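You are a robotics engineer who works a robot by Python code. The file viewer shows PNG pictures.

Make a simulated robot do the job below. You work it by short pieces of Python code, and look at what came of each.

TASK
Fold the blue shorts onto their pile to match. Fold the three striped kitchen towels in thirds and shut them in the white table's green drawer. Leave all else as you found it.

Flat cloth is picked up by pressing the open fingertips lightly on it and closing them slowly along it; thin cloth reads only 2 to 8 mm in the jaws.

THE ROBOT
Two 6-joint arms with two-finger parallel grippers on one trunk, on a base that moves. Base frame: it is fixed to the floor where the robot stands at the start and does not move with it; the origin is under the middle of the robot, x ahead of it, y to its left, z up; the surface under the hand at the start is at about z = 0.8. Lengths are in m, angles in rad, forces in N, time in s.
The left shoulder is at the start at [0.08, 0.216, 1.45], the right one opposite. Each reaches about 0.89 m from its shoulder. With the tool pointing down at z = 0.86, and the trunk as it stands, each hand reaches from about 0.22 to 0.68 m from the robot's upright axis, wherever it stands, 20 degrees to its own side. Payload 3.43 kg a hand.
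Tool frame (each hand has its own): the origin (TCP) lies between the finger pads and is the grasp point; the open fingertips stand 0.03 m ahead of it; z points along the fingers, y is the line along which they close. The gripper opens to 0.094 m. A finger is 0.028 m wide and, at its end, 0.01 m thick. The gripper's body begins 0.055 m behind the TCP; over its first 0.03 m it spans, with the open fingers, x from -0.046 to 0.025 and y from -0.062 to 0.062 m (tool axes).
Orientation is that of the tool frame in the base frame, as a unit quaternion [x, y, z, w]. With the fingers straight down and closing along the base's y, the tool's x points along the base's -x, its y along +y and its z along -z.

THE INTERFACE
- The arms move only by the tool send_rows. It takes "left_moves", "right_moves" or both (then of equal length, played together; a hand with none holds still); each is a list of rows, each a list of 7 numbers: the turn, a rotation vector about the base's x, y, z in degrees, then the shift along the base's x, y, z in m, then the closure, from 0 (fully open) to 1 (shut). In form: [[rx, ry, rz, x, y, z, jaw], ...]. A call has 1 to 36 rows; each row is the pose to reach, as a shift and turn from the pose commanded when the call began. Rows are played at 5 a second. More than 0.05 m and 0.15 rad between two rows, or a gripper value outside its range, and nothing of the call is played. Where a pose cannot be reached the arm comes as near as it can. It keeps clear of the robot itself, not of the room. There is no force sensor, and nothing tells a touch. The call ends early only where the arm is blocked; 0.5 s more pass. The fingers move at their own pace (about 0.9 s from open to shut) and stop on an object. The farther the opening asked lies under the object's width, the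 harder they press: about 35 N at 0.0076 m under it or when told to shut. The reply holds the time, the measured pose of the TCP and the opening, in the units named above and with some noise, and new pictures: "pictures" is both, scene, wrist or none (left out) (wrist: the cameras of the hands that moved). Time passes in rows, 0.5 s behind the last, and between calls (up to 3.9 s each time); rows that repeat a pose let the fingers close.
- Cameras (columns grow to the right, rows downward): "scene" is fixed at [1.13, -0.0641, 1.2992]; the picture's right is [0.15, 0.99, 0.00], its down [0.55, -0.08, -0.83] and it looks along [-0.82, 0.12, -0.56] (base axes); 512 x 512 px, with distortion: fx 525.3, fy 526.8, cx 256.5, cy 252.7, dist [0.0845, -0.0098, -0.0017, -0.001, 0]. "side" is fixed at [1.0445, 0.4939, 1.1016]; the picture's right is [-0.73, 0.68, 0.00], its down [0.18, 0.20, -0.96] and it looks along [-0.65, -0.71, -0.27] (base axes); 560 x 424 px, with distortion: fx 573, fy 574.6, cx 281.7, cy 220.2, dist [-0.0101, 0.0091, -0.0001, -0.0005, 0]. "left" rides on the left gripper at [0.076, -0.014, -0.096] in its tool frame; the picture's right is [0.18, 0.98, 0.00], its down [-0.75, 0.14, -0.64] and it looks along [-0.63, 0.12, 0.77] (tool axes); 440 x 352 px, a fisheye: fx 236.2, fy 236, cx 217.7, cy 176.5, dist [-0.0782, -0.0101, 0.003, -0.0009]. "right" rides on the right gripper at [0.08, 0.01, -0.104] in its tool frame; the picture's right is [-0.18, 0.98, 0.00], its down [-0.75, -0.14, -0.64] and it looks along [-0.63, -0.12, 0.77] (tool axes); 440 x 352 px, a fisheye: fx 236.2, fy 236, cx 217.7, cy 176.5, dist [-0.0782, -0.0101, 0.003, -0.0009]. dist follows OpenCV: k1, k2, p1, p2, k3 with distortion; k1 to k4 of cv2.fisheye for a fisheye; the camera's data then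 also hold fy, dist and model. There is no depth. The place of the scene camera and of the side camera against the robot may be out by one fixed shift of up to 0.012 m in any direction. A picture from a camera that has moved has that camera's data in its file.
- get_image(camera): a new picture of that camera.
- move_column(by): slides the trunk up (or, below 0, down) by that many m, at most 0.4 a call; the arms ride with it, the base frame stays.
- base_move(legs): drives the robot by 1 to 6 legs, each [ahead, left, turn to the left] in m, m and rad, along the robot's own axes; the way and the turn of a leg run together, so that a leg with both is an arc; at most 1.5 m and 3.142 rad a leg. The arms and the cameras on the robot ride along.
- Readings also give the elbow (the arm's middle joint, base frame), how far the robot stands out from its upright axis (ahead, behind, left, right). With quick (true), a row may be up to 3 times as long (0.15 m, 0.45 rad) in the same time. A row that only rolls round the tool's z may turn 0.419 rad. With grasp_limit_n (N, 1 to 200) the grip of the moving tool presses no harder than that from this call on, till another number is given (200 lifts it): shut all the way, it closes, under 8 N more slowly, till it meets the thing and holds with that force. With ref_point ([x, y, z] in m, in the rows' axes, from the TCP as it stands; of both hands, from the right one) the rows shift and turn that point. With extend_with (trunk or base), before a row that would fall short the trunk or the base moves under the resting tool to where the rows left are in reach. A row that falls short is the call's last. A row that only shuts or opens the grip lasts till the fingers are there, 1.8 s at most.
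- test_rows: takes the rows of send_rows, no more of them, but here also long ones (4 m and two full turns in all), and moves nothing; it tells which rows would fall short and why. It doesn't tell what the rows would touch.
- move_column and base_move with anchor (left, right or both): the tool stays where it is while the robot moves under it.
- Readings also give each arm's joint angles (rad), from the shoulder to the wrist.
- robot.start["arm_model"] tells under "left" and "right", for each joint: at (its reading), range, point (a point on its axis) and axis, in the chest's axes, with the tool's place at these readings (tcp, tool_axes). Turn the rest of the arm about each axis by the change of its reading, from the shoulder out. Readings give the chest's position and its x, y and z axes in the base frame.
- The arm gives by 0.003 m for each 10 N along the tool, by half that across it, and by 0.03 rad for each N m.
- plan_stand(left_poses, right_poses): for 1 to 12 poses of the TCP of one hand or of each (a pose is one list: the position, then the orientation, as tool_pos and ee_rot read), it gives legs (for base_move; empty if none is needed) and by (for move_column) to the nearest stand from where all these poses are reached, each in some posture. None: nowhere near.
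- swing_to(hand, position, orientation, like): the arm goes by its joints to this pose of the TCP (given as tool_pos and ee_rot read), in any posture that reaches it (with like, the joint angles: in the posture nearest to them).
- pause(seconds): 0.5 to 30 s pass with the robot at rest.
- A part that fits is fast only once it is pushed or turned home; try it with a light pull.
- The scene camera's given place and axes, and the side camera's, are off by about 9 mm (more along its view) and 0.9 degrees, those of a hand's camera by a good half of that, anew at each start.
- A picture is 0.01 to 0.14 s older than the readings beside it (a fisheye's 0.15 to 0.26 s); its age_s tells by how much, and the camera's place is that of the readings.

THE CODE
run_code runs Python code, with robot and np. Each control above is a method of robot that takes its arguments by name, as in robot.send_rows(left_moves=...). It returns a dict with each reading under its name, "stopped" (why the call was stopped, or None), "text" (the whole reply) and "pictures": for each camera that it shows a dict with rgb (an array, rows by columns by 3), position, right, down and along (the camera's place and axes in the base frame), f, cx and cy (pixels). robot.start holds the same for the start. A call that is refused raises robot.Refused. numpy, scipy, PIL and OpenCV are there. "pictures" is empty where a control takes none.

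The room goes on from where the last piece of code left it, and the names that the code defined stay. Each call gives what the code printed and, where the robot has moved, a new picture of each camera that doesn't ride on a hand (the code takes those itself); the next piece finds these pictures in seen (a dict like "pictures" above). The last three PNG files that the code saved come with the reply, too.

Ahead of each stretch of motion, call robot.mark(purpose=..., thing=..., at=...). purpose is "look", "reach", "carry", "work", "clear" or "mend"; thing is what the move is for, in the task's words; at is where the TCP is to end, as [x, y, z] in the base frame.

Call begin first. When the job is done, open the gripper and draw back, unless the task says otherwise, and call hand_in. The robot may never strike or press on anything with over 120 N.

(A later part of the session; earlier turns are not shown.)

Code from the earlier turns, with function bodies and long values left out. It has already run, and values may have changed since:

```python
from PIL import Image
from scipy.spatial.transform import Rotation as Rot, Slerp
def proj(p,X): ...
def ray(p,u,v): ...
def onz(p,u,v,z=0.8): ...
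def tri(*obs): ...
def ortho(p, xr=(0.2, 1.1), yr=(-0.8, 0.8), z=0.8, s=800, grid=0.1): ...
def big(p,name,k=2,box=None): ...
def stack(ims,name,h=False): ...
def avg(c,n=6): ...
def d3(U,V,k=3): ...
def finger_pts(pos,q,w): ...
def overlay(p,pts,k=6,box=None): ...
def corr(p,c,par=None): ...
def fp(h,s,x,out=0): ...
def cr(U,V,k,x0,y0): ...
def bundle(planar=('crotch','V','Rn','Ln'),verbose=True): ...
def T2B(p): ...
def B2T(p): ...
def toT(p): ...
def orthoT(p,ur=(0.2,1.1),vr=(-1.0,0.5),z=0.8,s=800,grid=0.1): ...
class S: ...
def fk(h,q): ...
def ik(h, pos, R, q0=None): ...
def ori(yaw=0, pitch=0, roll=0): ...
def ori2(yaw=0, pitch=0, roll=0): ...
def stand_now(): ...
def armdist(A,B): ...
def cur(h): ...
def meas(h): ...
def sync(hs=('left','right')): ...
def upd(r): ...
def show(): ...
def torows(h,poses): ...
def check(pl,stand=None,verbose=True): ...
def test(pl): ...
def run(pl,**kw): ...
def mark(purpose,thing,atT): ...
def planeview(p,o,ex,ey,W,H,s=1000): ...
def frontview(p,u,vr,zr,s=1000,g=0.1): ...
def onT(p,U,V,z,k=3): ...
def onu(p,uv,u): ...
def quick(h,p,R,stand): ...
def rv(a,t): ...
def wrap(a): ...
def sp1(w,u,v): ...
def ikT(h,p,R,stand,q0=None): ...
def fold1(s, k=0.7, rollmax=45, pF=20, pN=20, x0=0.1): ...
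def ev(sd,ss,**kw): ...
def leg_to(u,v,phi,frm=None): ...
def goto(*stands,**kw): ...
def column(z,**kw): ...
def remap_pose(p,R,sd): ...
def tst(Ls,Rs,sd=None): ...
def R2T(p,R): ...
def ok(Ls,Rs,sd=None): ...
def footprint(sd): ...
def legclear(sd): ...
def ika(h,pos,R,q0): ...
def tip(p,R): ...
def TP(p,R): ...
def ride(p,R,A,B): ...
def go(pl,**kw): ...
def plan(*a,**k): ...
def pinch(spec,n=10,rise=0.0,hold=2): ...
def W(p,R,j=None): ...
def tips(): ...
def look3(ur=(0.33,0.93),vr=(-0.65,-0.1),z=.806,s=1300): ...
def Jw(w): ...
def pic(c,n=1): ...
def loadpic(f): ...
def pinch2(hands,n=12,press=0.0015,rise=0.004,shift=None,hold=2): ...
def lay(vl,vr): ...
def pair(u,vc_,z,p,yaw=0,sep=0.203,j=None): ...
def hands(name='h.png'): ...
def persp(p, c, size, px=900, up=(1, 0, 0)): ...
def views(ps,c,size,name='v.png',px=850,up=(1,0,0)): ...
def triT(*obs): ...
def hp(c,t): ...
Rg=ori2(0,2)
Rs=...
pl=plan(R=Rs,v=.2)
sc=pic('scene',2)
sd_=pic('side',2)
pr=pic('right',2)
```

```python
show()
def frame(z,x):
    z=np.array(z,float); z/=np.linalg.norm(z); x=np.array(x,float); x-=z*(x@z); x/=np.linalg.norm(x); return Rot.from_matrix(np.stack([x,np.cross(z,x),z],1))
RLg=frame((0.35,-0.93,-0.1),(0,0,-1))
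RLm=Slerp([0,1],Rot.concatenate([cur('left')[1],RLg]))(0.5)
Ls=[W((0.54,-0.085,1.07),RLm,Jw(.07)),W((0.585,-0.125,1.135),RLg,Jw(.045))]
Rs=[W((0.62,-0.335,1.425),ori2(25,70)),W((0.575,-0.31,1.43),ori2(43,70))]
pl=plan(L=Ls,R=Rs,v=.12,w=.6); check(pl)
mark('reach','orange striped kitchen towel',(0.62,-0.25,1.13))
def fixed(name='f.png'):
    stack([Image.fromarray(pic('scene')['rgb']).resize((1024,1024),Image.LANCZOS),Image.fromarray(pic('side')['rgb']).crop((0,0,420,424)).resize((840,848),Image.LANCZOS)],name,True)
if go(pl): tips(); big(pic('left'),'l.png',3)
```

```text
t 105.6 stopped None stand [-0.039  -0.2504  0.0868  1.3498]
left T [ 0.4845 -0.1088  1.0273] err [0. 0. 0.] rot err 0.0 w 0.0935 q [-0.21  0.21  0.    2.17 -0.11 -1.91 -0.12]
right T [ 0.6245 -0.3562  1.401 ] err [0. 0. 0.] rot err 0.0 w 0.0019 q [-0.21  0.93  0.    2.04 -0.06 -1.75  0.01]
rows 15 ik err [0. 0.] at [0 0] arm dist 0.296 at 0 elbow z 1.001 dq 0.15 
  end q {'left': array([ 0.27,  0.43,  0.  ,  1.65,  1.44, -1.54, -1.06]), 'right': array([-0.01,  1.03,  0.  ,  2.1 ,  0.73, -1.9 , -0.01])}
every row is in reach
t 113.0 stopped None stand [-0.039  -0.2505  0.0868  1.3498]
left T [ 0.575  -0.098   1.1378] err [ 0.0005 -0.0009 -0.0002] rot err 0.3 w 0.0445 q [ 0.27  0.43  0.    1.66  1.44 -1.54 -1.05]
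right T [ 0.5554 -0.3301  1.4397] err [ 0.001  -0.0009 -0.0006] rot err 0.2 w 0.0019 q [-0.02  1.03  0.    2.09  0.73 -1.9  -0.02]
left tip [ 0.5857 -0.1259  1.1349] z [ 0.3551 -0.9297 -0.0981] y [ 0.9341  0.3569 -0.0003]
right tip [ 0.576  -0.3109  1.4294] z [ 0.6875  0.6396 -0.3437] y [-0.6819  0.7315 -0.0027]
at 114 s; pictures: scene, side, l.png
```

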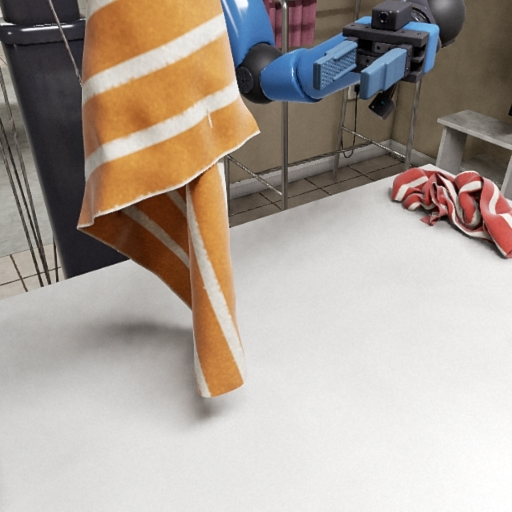

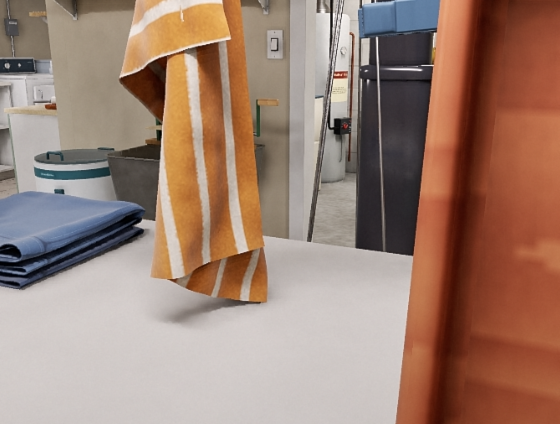

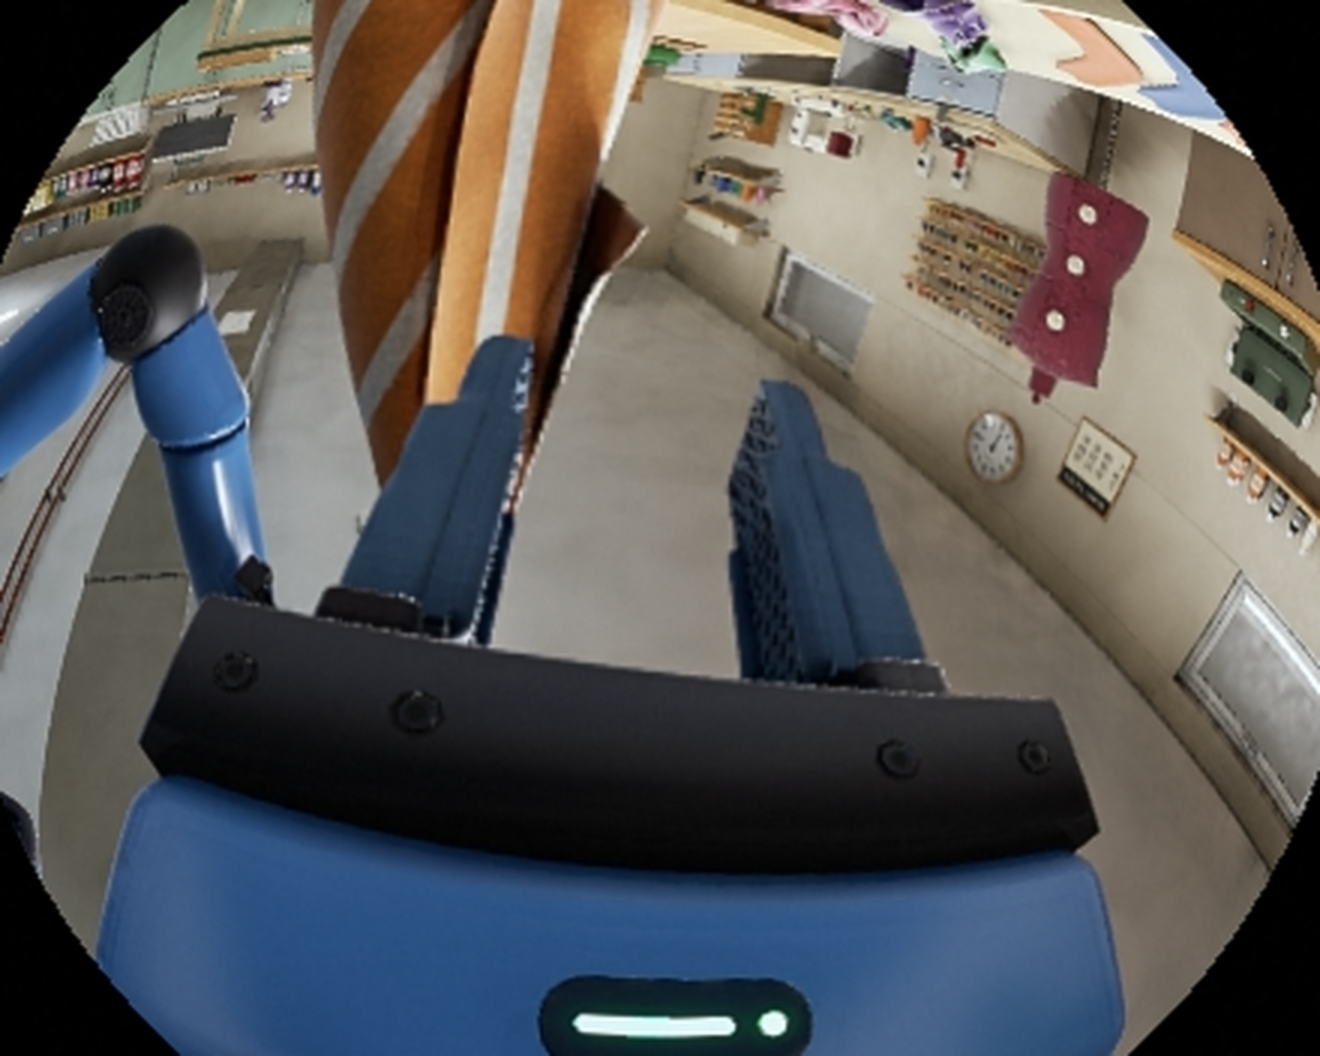

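```python
sc=pic('scene'); sd_=pic('side'); pl_=pic('left')
vs=views([sc,sd_,pl_],(0.64,-0.275,1.13),0.2,'v.png',px=640,up=(0,0,1))
```

```text
at 118 s; pictures: v.png
```

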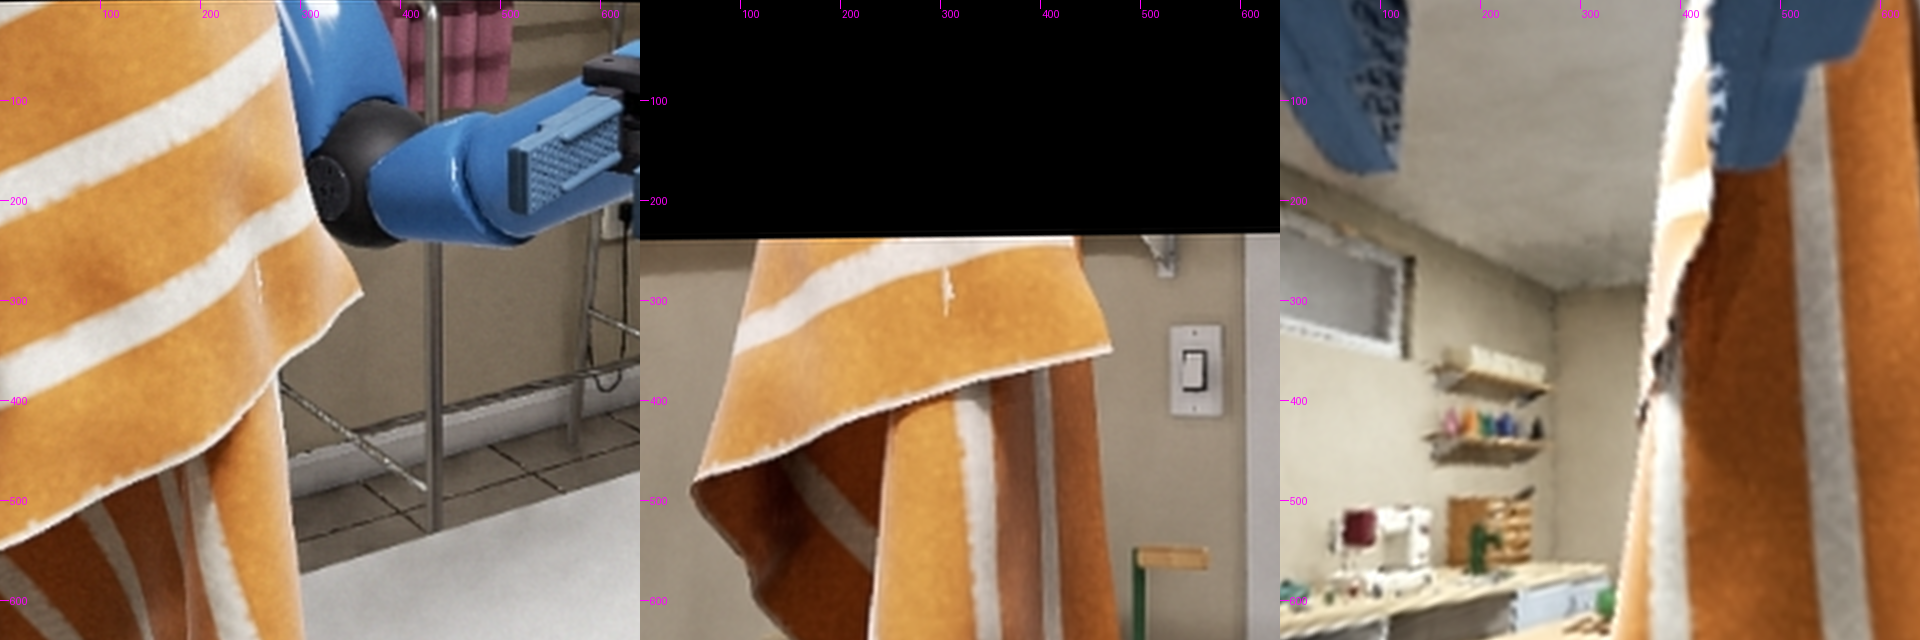

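```python
a,b,c=vs
print('corner',triT((a,362,294),(b,471,350)),triT((a,362,294),(b,471,350),(c,385,358)))
print('fleck',triT((a,259,280),(b,307,290)))
print('stripe end',triT((a,312,215),(c,432,195)))
sc2=pic('scene'); sd2=pic('side'); pl2=pic('left')
vs=views([sc2,sd2,pl2],(0.62,-0.25,1.125),0.14,'v.png',px=640,up=(0,0,1))
```

```text
corner (array([ 0.6069, -0.2388,  1.1209]), [0.0002, 0.0002]) (array([ 0.6063, -0.2389,  1.1174]), [0.0033, 0.0033, 0.0064])
fleck (array([ 0.6253, -0.2885,  1.1407]), [0.0003, 0.0003])
stripe end (array([ 0.5971, -0.2521,  1.1535]), [0.0044, 0.0044])
at 118 s; pictures: v.png
```

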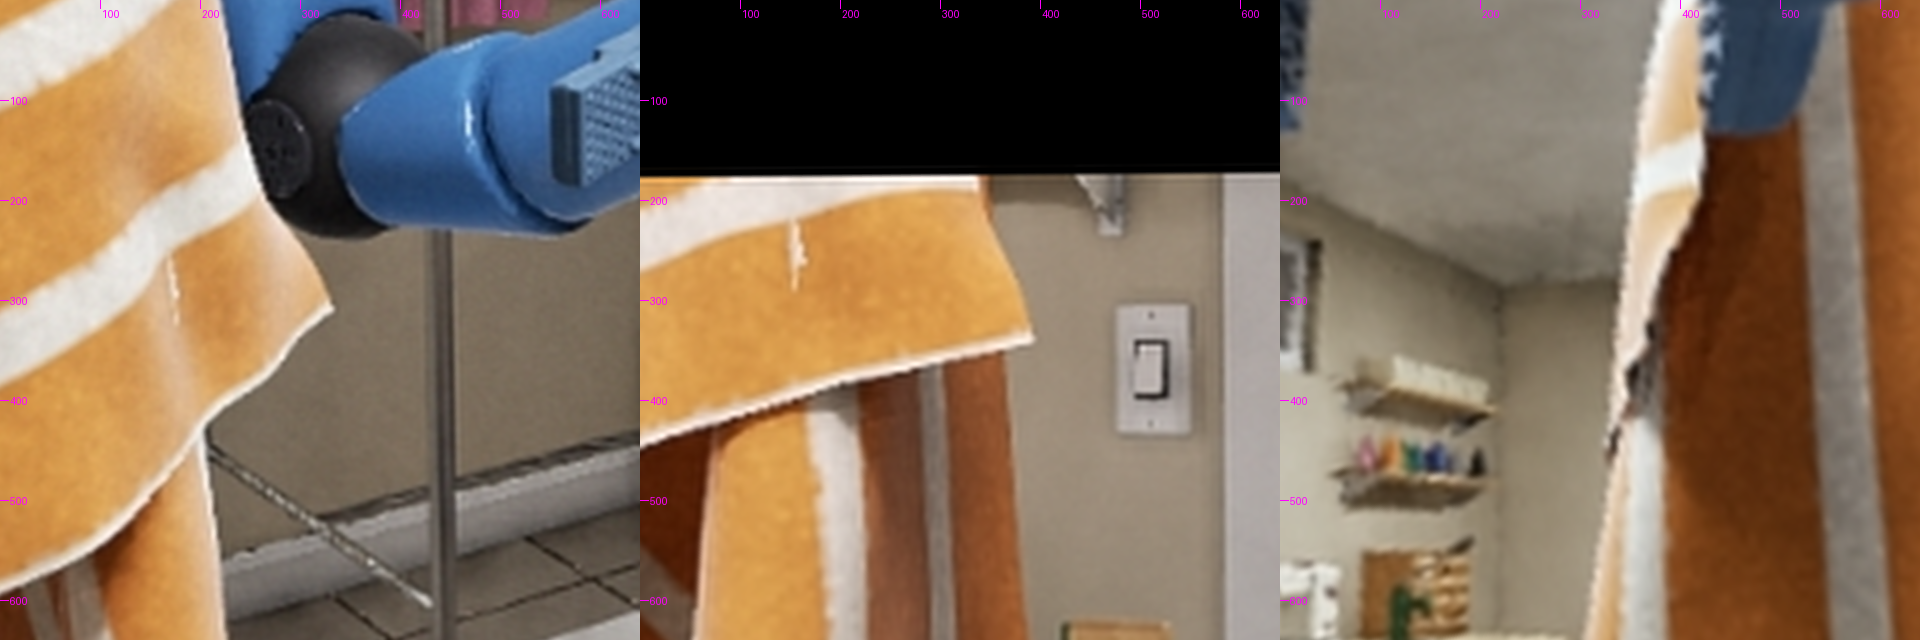

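```python
zt=RLg.apply([0,0,1]); g=np.array([0.6135,-0.2665,1.1335])
pl=plan(L=[W(g-0.07*zt,RLg,Jw(.032)),W(g,RLg)],v=[.12,.07],smooth=.12)
mark('reach','orange striped kitchen towel',g)
if go(pl):
    vs=views([pic('scene'),pic('side'),pic('left')],(0.61,-0.25,1.125),0.14,'v.png',px=640,up=(0,0,1))
```

```text
every row is in reach
t 120.2 stopped None stand [-0.039  -0.2505  0.0868  1.3498]
left T [ 0.6038 -0.239   1.1361] err [ 0.0008 -0.0004 -0.0004] rot err 0.2 w 0.0315 q [-0.02  0.46  0.    1.6   1.29 -1.28 -1.02]
right T [ 0.5548 -0.3303  1.44  ] err [ 0.0005 -0.0011 -0.0003] rot err 0.2 w 0.0019 q [-0.02  1.03  0.    2.09  0.73 -1.91 -0.02]
at 121 s; pictures: scene, side, v.png
```

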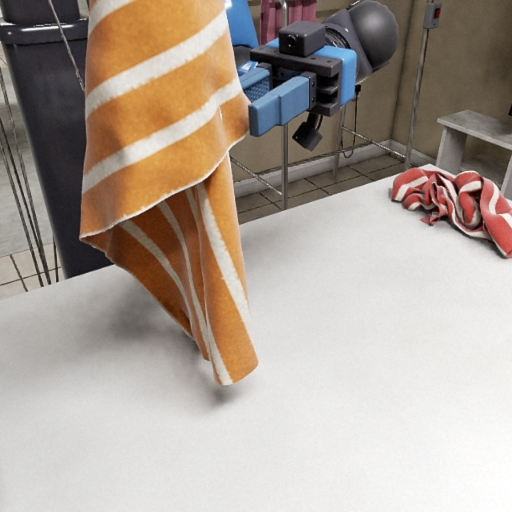

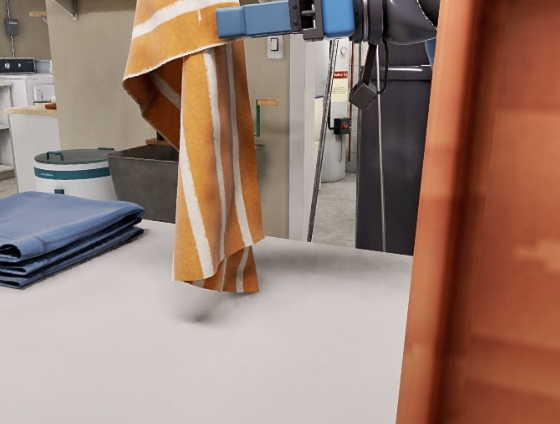

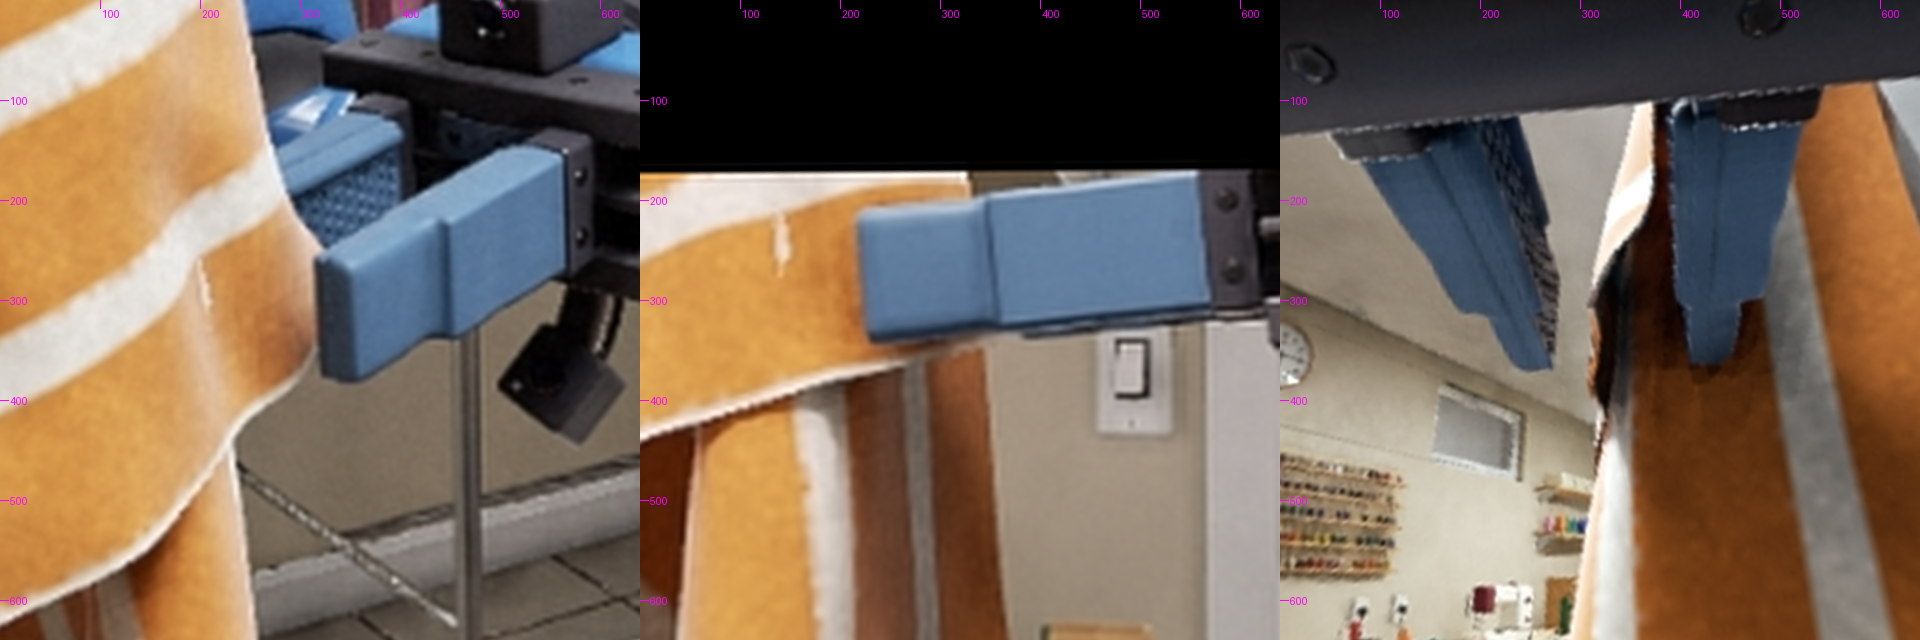

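```python
mark('work','orange striped kitchen towel',(0.70,-0.11,1.42))
def close(hs,hold=1,**kw):
    return run({h:[(*cur(h),1.0)]*hold for h in hs},**kw)
close(['left'],2)
RLf=ori(-90,70); S=Slerp([0,1],Rot.concatenate([RLg,RLf]))
Ls=[W((0.65,-0.205,1.17),S(.3)),W((0.68,-0.135,1.27),S(.65)),W((0.70,-0.105,1.42),RLf)]
Rs=[W((0.61,-0.335,1.425),ori2(30,70)),W((0.66,-0.375,1.42),ori2(18,70)),W((0.70,-0.398,1.42),ori2(10,70))]
pl=plan(L=Ls,R=Rs,v=.15,w=.6); check(pl)
def tipd(pl): return np.round([np.linalg.norm((a[0]+.03*a[1].apply([0,0,1]))-(b[0]+.03*b[1].apply([0,0,1]))) for a,b in zip(pl['left'],pl['right'])],3)
print(tipd(pl))
if go(pl): tips(); hands()
```

```text
t 122.0 stopped None stand [-0.039  -0.2505  0.0868  1.3498]
left T [ 0.6036 -0.2396  1.136 ] err [ 0.0006 -0.0011 -0.0005] rot err 0.2 w 0.0057 q [-0.03  0.46  0.    1.6   1.29 -1.28 -1.02]
right T [ 0.5548 -0.3305  1.44  ] err [ 0.0004 -0.0012 -0.0003] rot err 0.2 w 0.0019 q [-0.02  1.03  0.    2.09  0.73 -1.91 -0.02]
rows 17 ik err [0. 0.] at [0 0] arm dist 0.289 at 12 elbow z 1.042 dq 0.11 
  end q {'left': array([-0.16,  1.05,  0.  ,  1.85, -0.15, -1.68, -1.53]), 'right': array([-0.07,  1.05,  0.  ,  1.86,  0.1 , -1.68, -0.03])}
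[0.301 0.298 0.294 0.29  0.288 0.284 0.279 0.276 0.276 0.278 0.279 0.277 0.277 0.28  0.286 0.291 0.293]
every row is in reach
t 127.2 stopped None stand [-0.039  -0.2505  0.0868  1.3498]
left T [ 0.6727 -0.1064  1.4303] err [ 0.0009 -0.0014  0.    ] rot err 0.2 w 0.0049 q [-0.16  1.05  0.    1.85 -0.15 -1.68 -1.53]
right T [ 0.6723 -0.4049  1.4293] err [ 0.0001 -0.002  -0.001 ] rot err 0.3 w 0.0019 q [-0.06  1.04  0.    1.86  0.11 -1.68 -0.02]
left tip [ 0.7009 -0.1065  1.4201] z [ 0.94   -0.0022 -0.341 ] y [0.3411 0.0016 0.94  ]
right tip [ 0.7001 -0.4     1.419 ] z [ 0.925   0.1632 -0.343 ] y [-0.1723  0.985   0.0042]
at 128 s; pictures: scene, side, h.png
```

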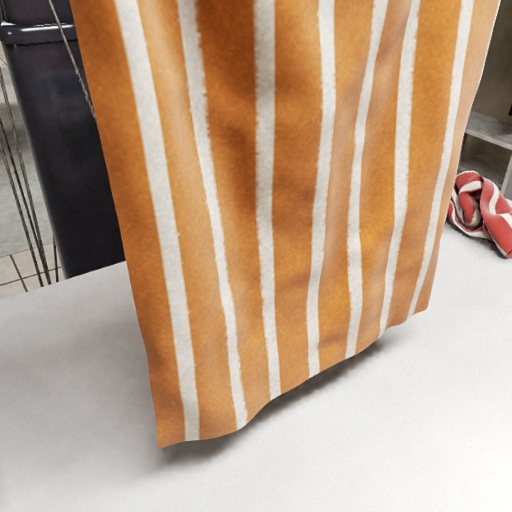

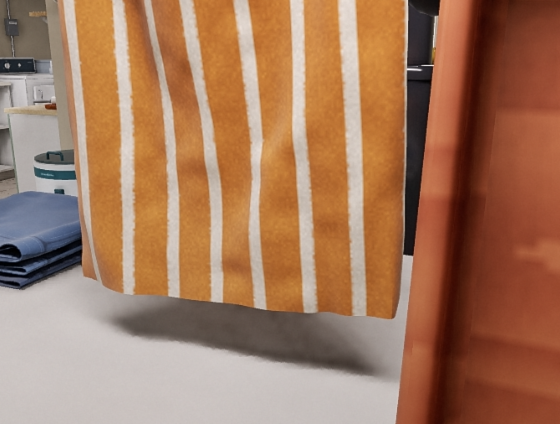

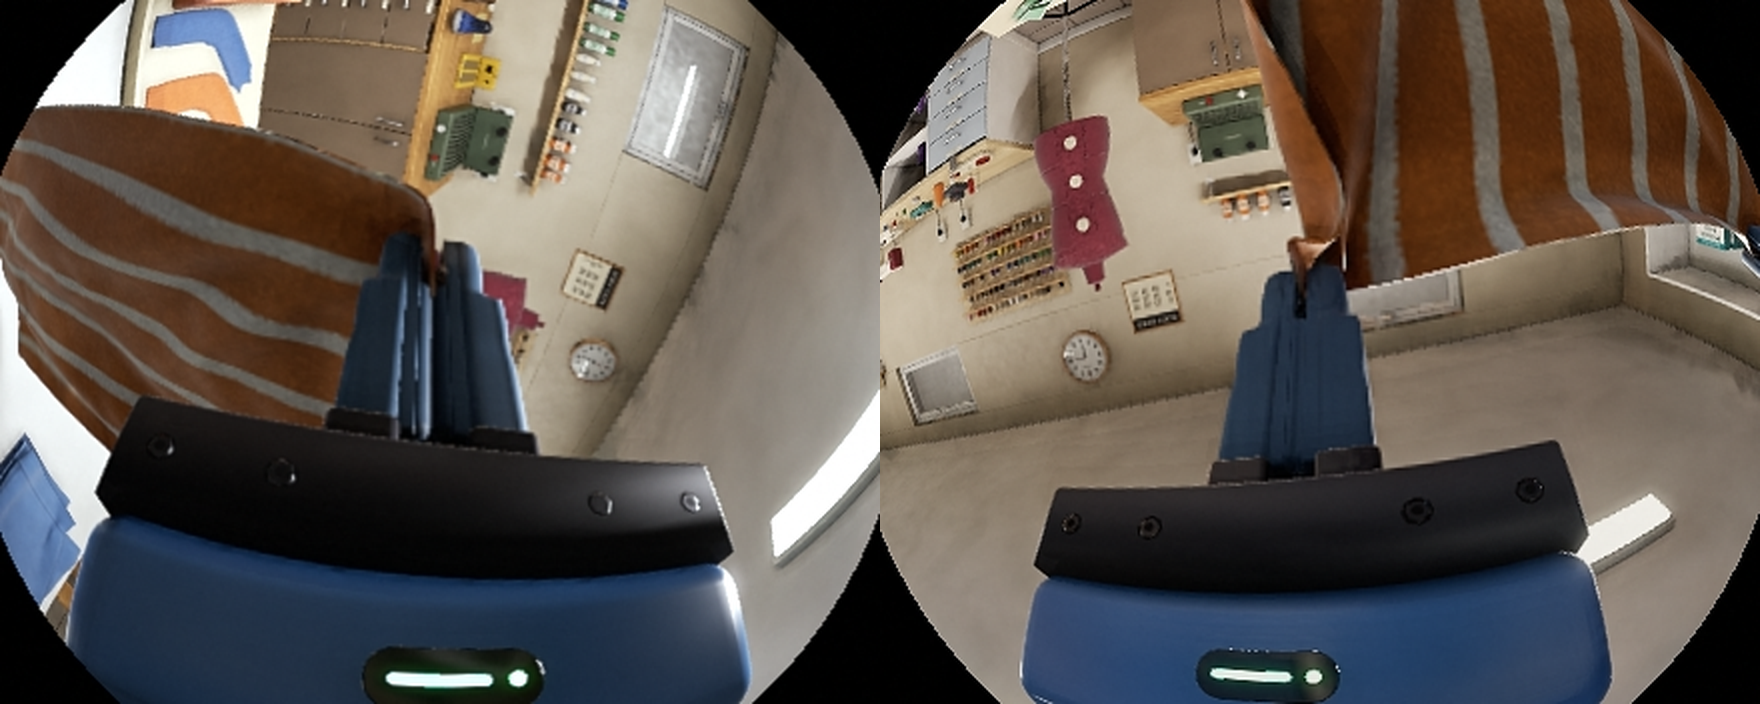

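```python
sc=pic('scene'); sd_=pic('side'); pr=pic('right',2); pl_=pic('left',2)
stack([Image.fromarray(sc['rgb']).resize((1024,1024),Image.LANCZOS),Image.fromarray(sd_['rgb']).crop((0,0,440,424)).resize((880,848),Image.LANCZOS)],'f.png',True)
stack([Image.fromarray(pl_['rgb']).crop((130,50,290,210)).resize((800,800),Image.LANCZOS),Image.fromarray(pr['rgb']).crop((140,20,300,180)).resize((800,800),Image.LANCZOS)],'h.png',True)
stack([frontview(pr,0.705,(-0.5,-0.05),(1.2,1.5),2000,.05),frontview(pl_,0.72,(-0.5,-0.05),(1.2,1.5),2000,.05)],'a.png',True)
```

```text
at 132 s; pictures: f.png, h.png, a.png
```

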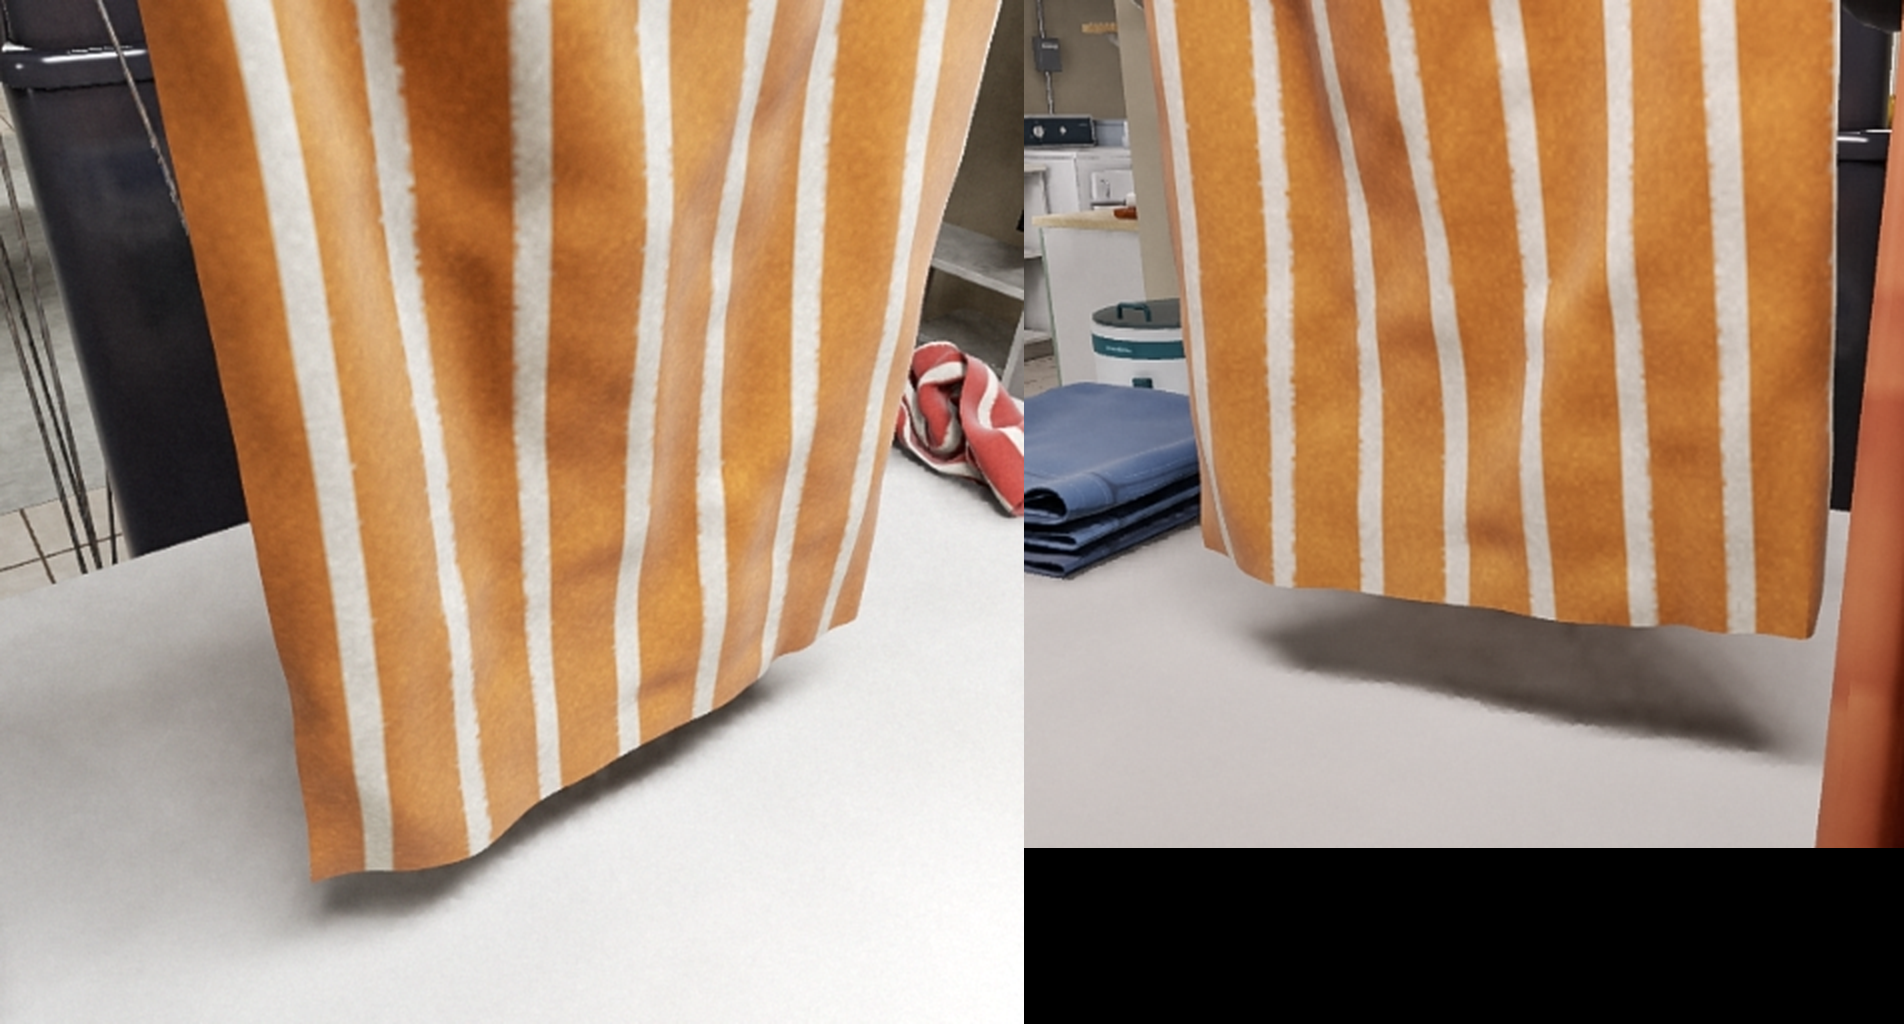

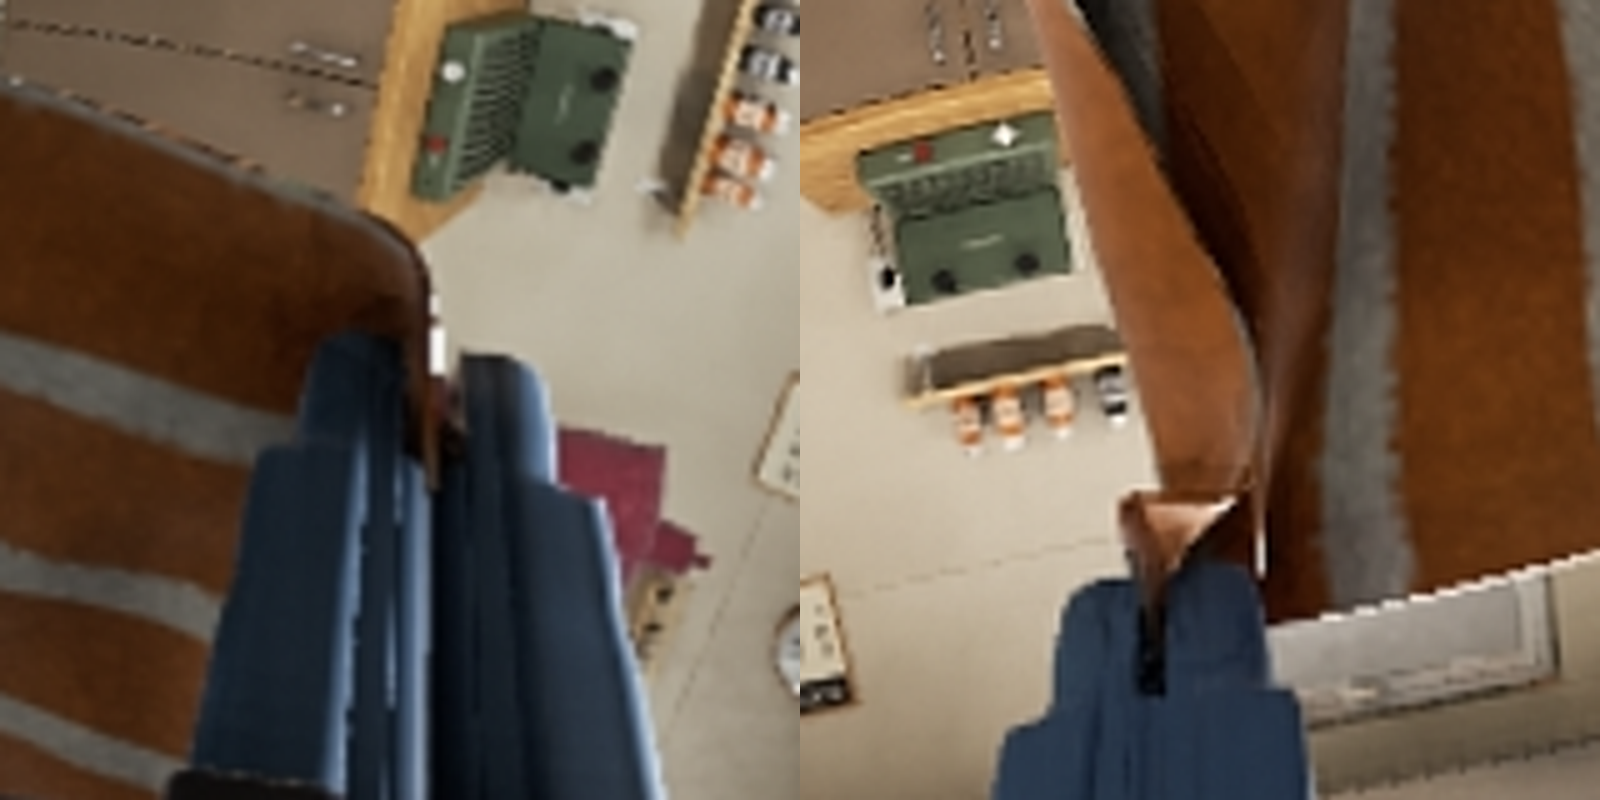

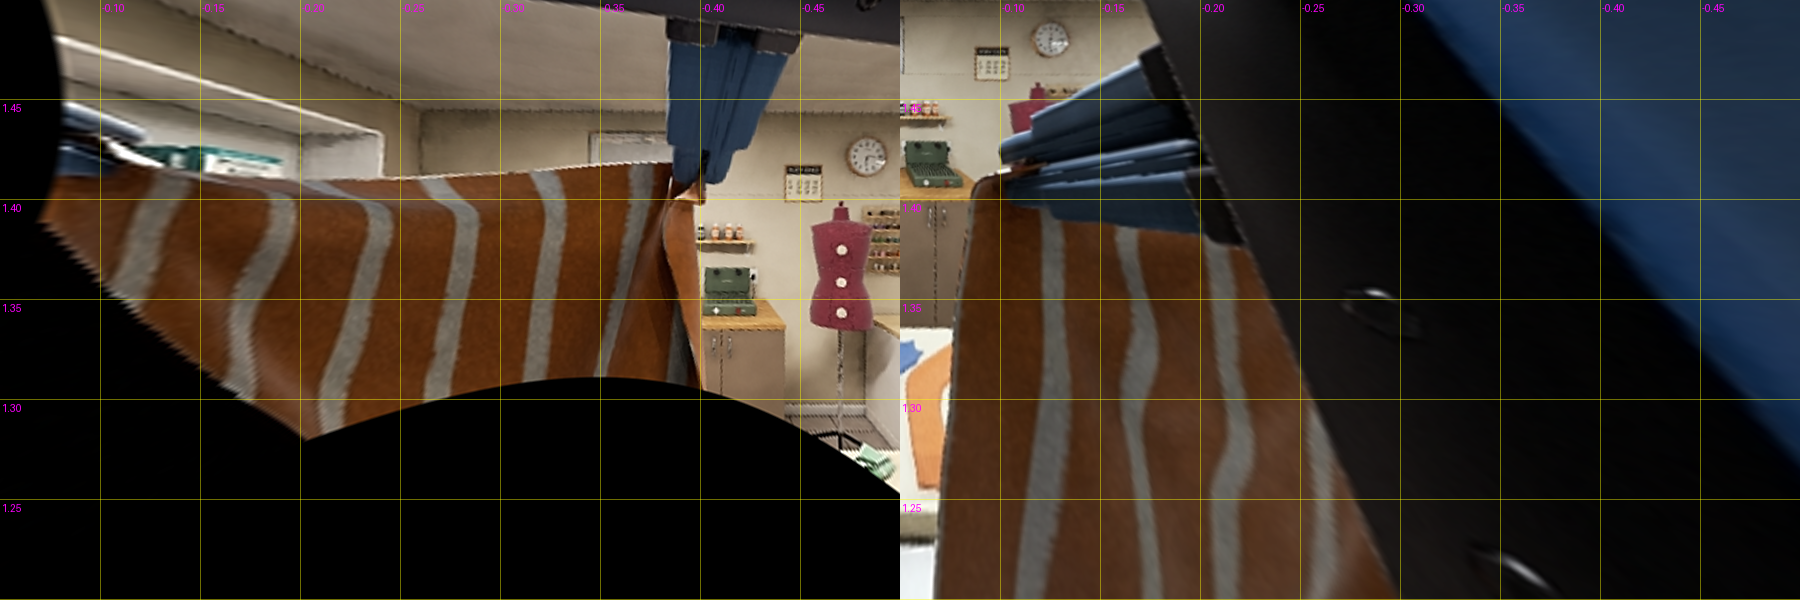

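```python
B_sc=[(311,881),(380,870),(482,850),(551,793),(629,753),(703,715),(765,676),(822,635),(856,619)]
B_sd=[(1206,547),(1232,560),(1286,586),(1373,594),(1459,603),(1545,619),(1645,626),(1742,633),(1810,638)]
Q=[]
for a,b in zip(B_sc,B_sd):
    X_,e=triT((sc,*d3(*a,2)),(sd_,*d3(b[0]-1024,b[1],2))); Q.append(X_); print(X_,e)
Q=np.array(Q); d=np.linalg.norm(np.diff(Q,axis=0),axis=1); print(d,d.sum())
```

```text
[ 0.6882 -0.404   0.8646] [0.0004, 0.0004]
[ 0.7013 -0.3741  0.8662] [0.0003, 0.0003]
[ 0.7162 -0.3262  0.8647] [0.0001, 0.0001]
[ 0.7058 -0.2787  0.865 ] [0.0008, 0.0008]
[ 0.7061 -0.2285  0.868 ] [0.0005, 0.0005]
[ 0.7083 -0.1792  0.8704] [0.0006, 0.0006]
[ 0.7045 -0.1301  0.8736] [0.0003, 0.0003]
[ 0.7018 -0.0836  0.8791] [0.0013, 0.0013]
[ 0.7006 -0.0542  0.88  ] [0.0006, 0.0006]
[0.0327 0.0502 0.0487 0.0502 0.0495 0.0493 0.0469 0.0295] 0.35694319923688766
at 132 s; pictures: none, as the robot has not moved
```

```python
VT=-0.345; vL=VT+0.163; vR=VT-0.152
Ra=frame((0.68,0.66,-0.3),(0,0,-1)); Rb=frame((0.4,0.8,-0.42),(0,0,-1)); Rc=frame((0.2,0.78,-0.58),(-0.3,0,-1)); Rd=frame((0,0.4,-0.92),(-1,0,0))
L1=[W((0.765,vL+0.02,1.395),ori(-90,68)),W((0.785,vL,1.362),ori(-90,65)),W((0.768,vL,1.330),ori(-90,62)),W((0.58,vL,1.145),ori(-90,45)),W((0.388,vL,0.955),ori(-90,25))]
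R1=[W((0.765,vR+0.025,1.405),Ra),W((0.785,vR,1.374),Ra),W((0.768,vR,1.342),Ra),W((0.58,vR,1.157),Rb),W((0.388,vR,0.967),Rc)]
pl=plan(L=L1,R=R1,v=[.12,.1,.1,.14,.14],w=.5); check(pl); print(tipd(pl)); test(pl)
L2=[W((0.47,vL,0.895),ori(-90,10)),W((0.557,vL,0.812),ori(-90,-5))]
R2=[W((0.478,vR,0.902),Slerp([0,1],Rot.concatenate([Rc,Rd]))(.5)),W((0.572,vR,0.814),Rd)]
print(tst([x[:2] for x in L1[-2:]+L2],[x[:2] for x in R1[-2:]+R2]))
```

```text
rows 32 ik err [0.     0.0283] at [ 0 31] arm dist 0.299 at 0 elbow z 0.987 dq 0.15 
  end q {'left': array([-0.54, -0.03,  0.  ,  2.32, -0.23, -1.9 , -1.15]), 'right': array([ 0.63,  0.09,  0.  ,  1.95,  1.1 , -2.13, -1.03])}
[0.294 0.295 0.297 0.3   0.303 0.305 0.308 0.311 0.313 0.315 0.315 0.315 0.315 0.315 0.315 0.315 0.315 0.315 0.315 0.315 0.315 0.315 0.315 0.315 0.315 0.315
 0.315 0.315 0.315 0.315 0.315 0.315]
right hand would fall short: row 27, 28, 29, 30, 31, 32 (row 27: joint 5 at its end (1 is at the shoulder); short by 0.019 m and 0.035 rad; the last pose is in reach with the trunk moved by 0.1 m; with extend_with the robot looks for a place from which the rows are in reach)
right hand would fall short: row 2, 3 (row 2: joint 5 at its end (1 is at the shoulder); short by 0.119 m and 0.175 rad; another posture of the arm reaches the last pose; with extend_with the robot looks for a place from which the rows are in reach)
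at 132 s; pictures: scene, side
```

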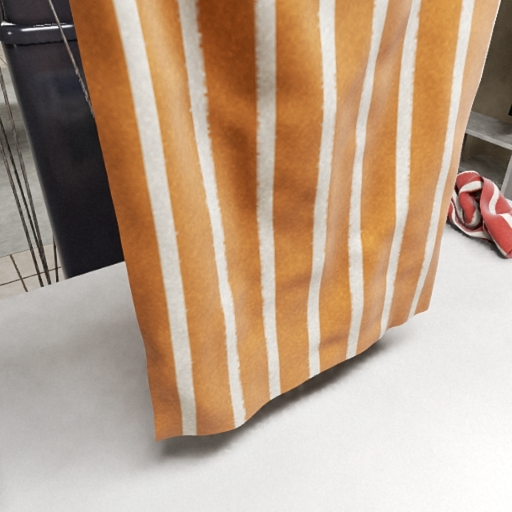

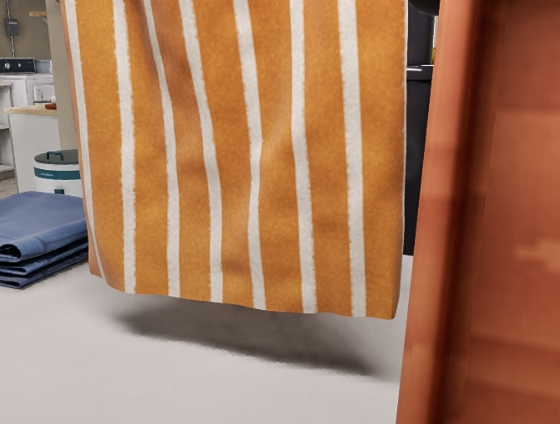

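```python
Rb=frame((0.62,0.66,-0.42),(0,0,-1)); Rc=frame((0.5,0.62,-0.6),(-0.2,0,-1)); Rm=frame((0.3,0.5,-0.8),(-1,0,-.6)); Rd=frame((0.05,0.38,-0.92),(-1,0,0))
R1=[W((0.765,vR+0.025,1.405),Ra),W((0.785,vR,1.382),Ra),W((0.768,vR,1.342),Ra),W((0.58,vR,1.157),Rb),W((0.388,vR,0.967),Rc)]
L1[1]=W((0.785,vL,1.370),ori(-90,65))
R2=[W((0.478,vR,0.902),Rm),W((0.572,vR,0.814),Rd)]
pl=plan(L=L1+L2,R=R1+R2,v=.14,w=.5); check(pl); r=test(pl)
if 'every row' in r['text']:
    mark('work','orange striped kitchen towel',R2[-1][0])
    pl=plan(L=L1[:2],R=R1[:2],v=.09,w=.5)
    if go(pl): hands()
```

```text
rows 42 ik err [0. 0.] at [0 0] arm dist 0.299 at 0 elbow z 0.986 dq 0.18 
  end q {'left': array([-0.27,  0.61,  0.  ,  0.99,  0.02, -1.68, -1.3 ]), 'right': array([ 0.23,  0.53,  0.  ,  1.08,  0.39, -1.64, -0.2 ])}
every row is in reach
every row is in reach
t 134.6 stopped None stand [-0.0391 -0.2504  0.0868  1.3498]
left T [ 0.7576 -0.1841  1.3823] err [-0.0002 -0.0021 -0.0004] rot err 0.5 w 0.0049 q [-0.27  1.12  0.    1.43 -0.24 -1.43 -1.42]
right T [ 0.7646 -0.5184  1.3898] err [ 0.0001 -0.0015 -0.0013] rot err 0.3 w 0.0019 q [ 0.31  1.23  0.    1.08  1.01 -1.44 -0.71]
at 136 s; pictures: scene, side, h.png
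```

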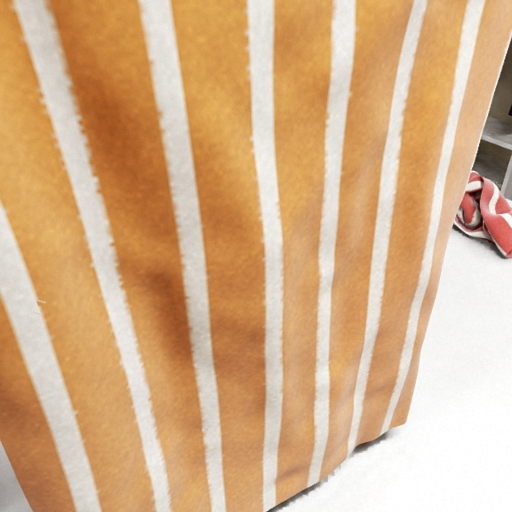

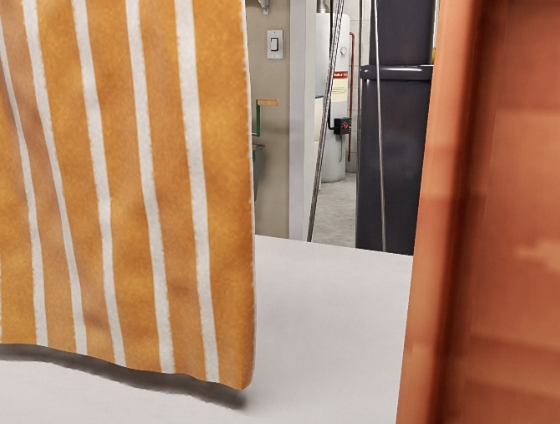

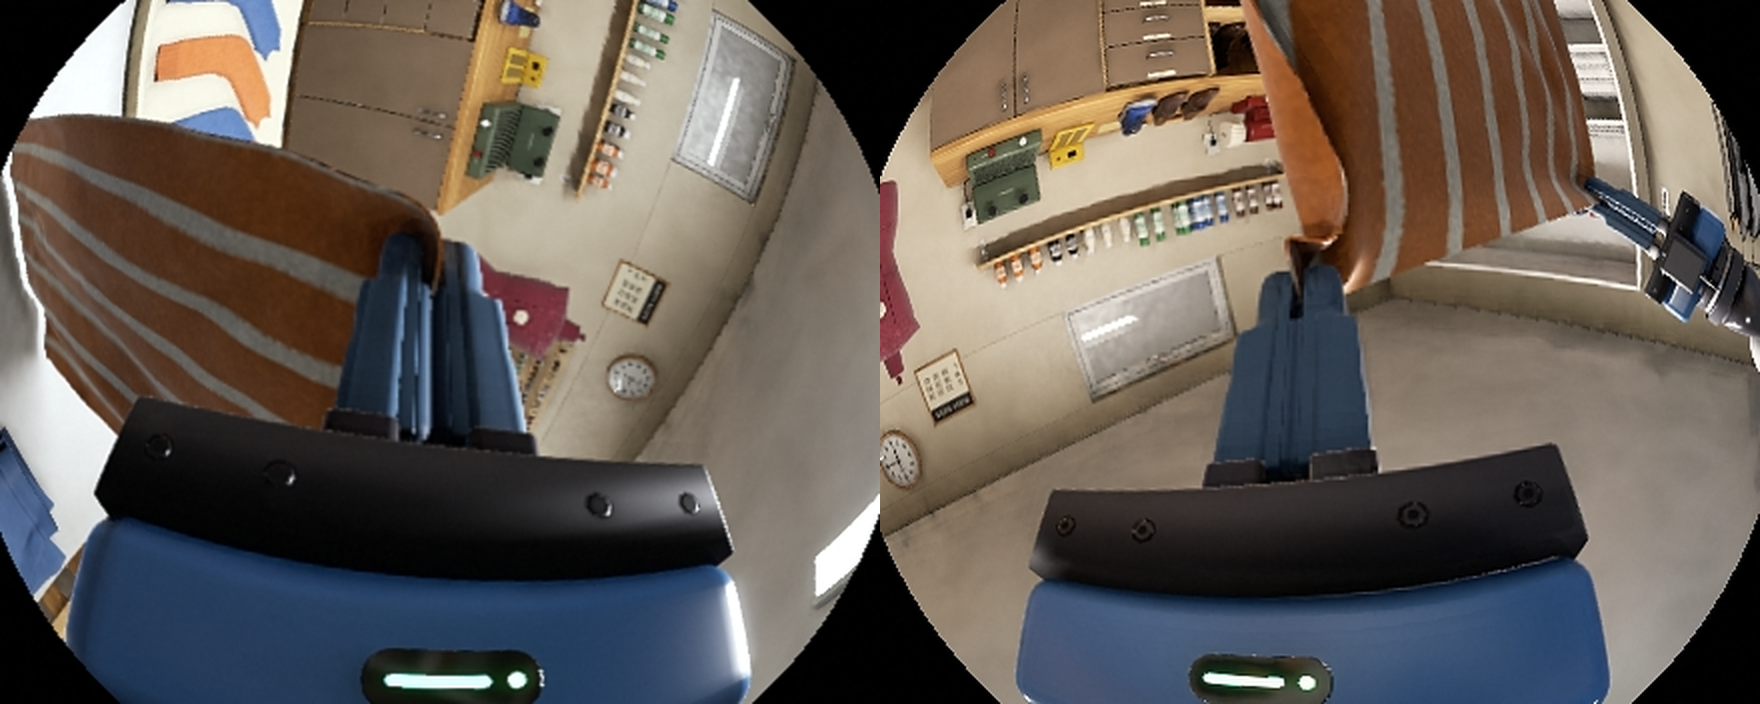

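```python
pl=plan(L=L1[2:],R=R1[2:],v=[.1,.15,.15],w=.5)
def top(ur=(0.3,0.9),vr=(-0.62,-0.08),z=.802,s=1400,cams=('scene','side'),name='a.png'):
    stack([orthoT(pic(c),ur,vr,z,s,.05) for c in cams],name,True)
if go(pl): hands(); top()
```

```text
every row is in reach
t 145.7 stopped None stand [-0.0389 -0.2504  0.0868  1.3498]
left T [ 0.3753 -0.1837  0.9822] err [-0.0001 -0.0017  0.    ] rot err 0.1 w 0.0046 q [-0.54 -0.03  0.    2.32 -0.23 -1.9  -1.15]
right T [ 0.3719 -0.5174  0.9846] err [-0.0011 -0.0017 -0.0005] rot err 0.2 w 0.0019 q [ 0.66 -0.12  0.    2.2   0.98 -1.86 -0.96]
at 148 s; pictures: scene, side, h.png, a.png
```

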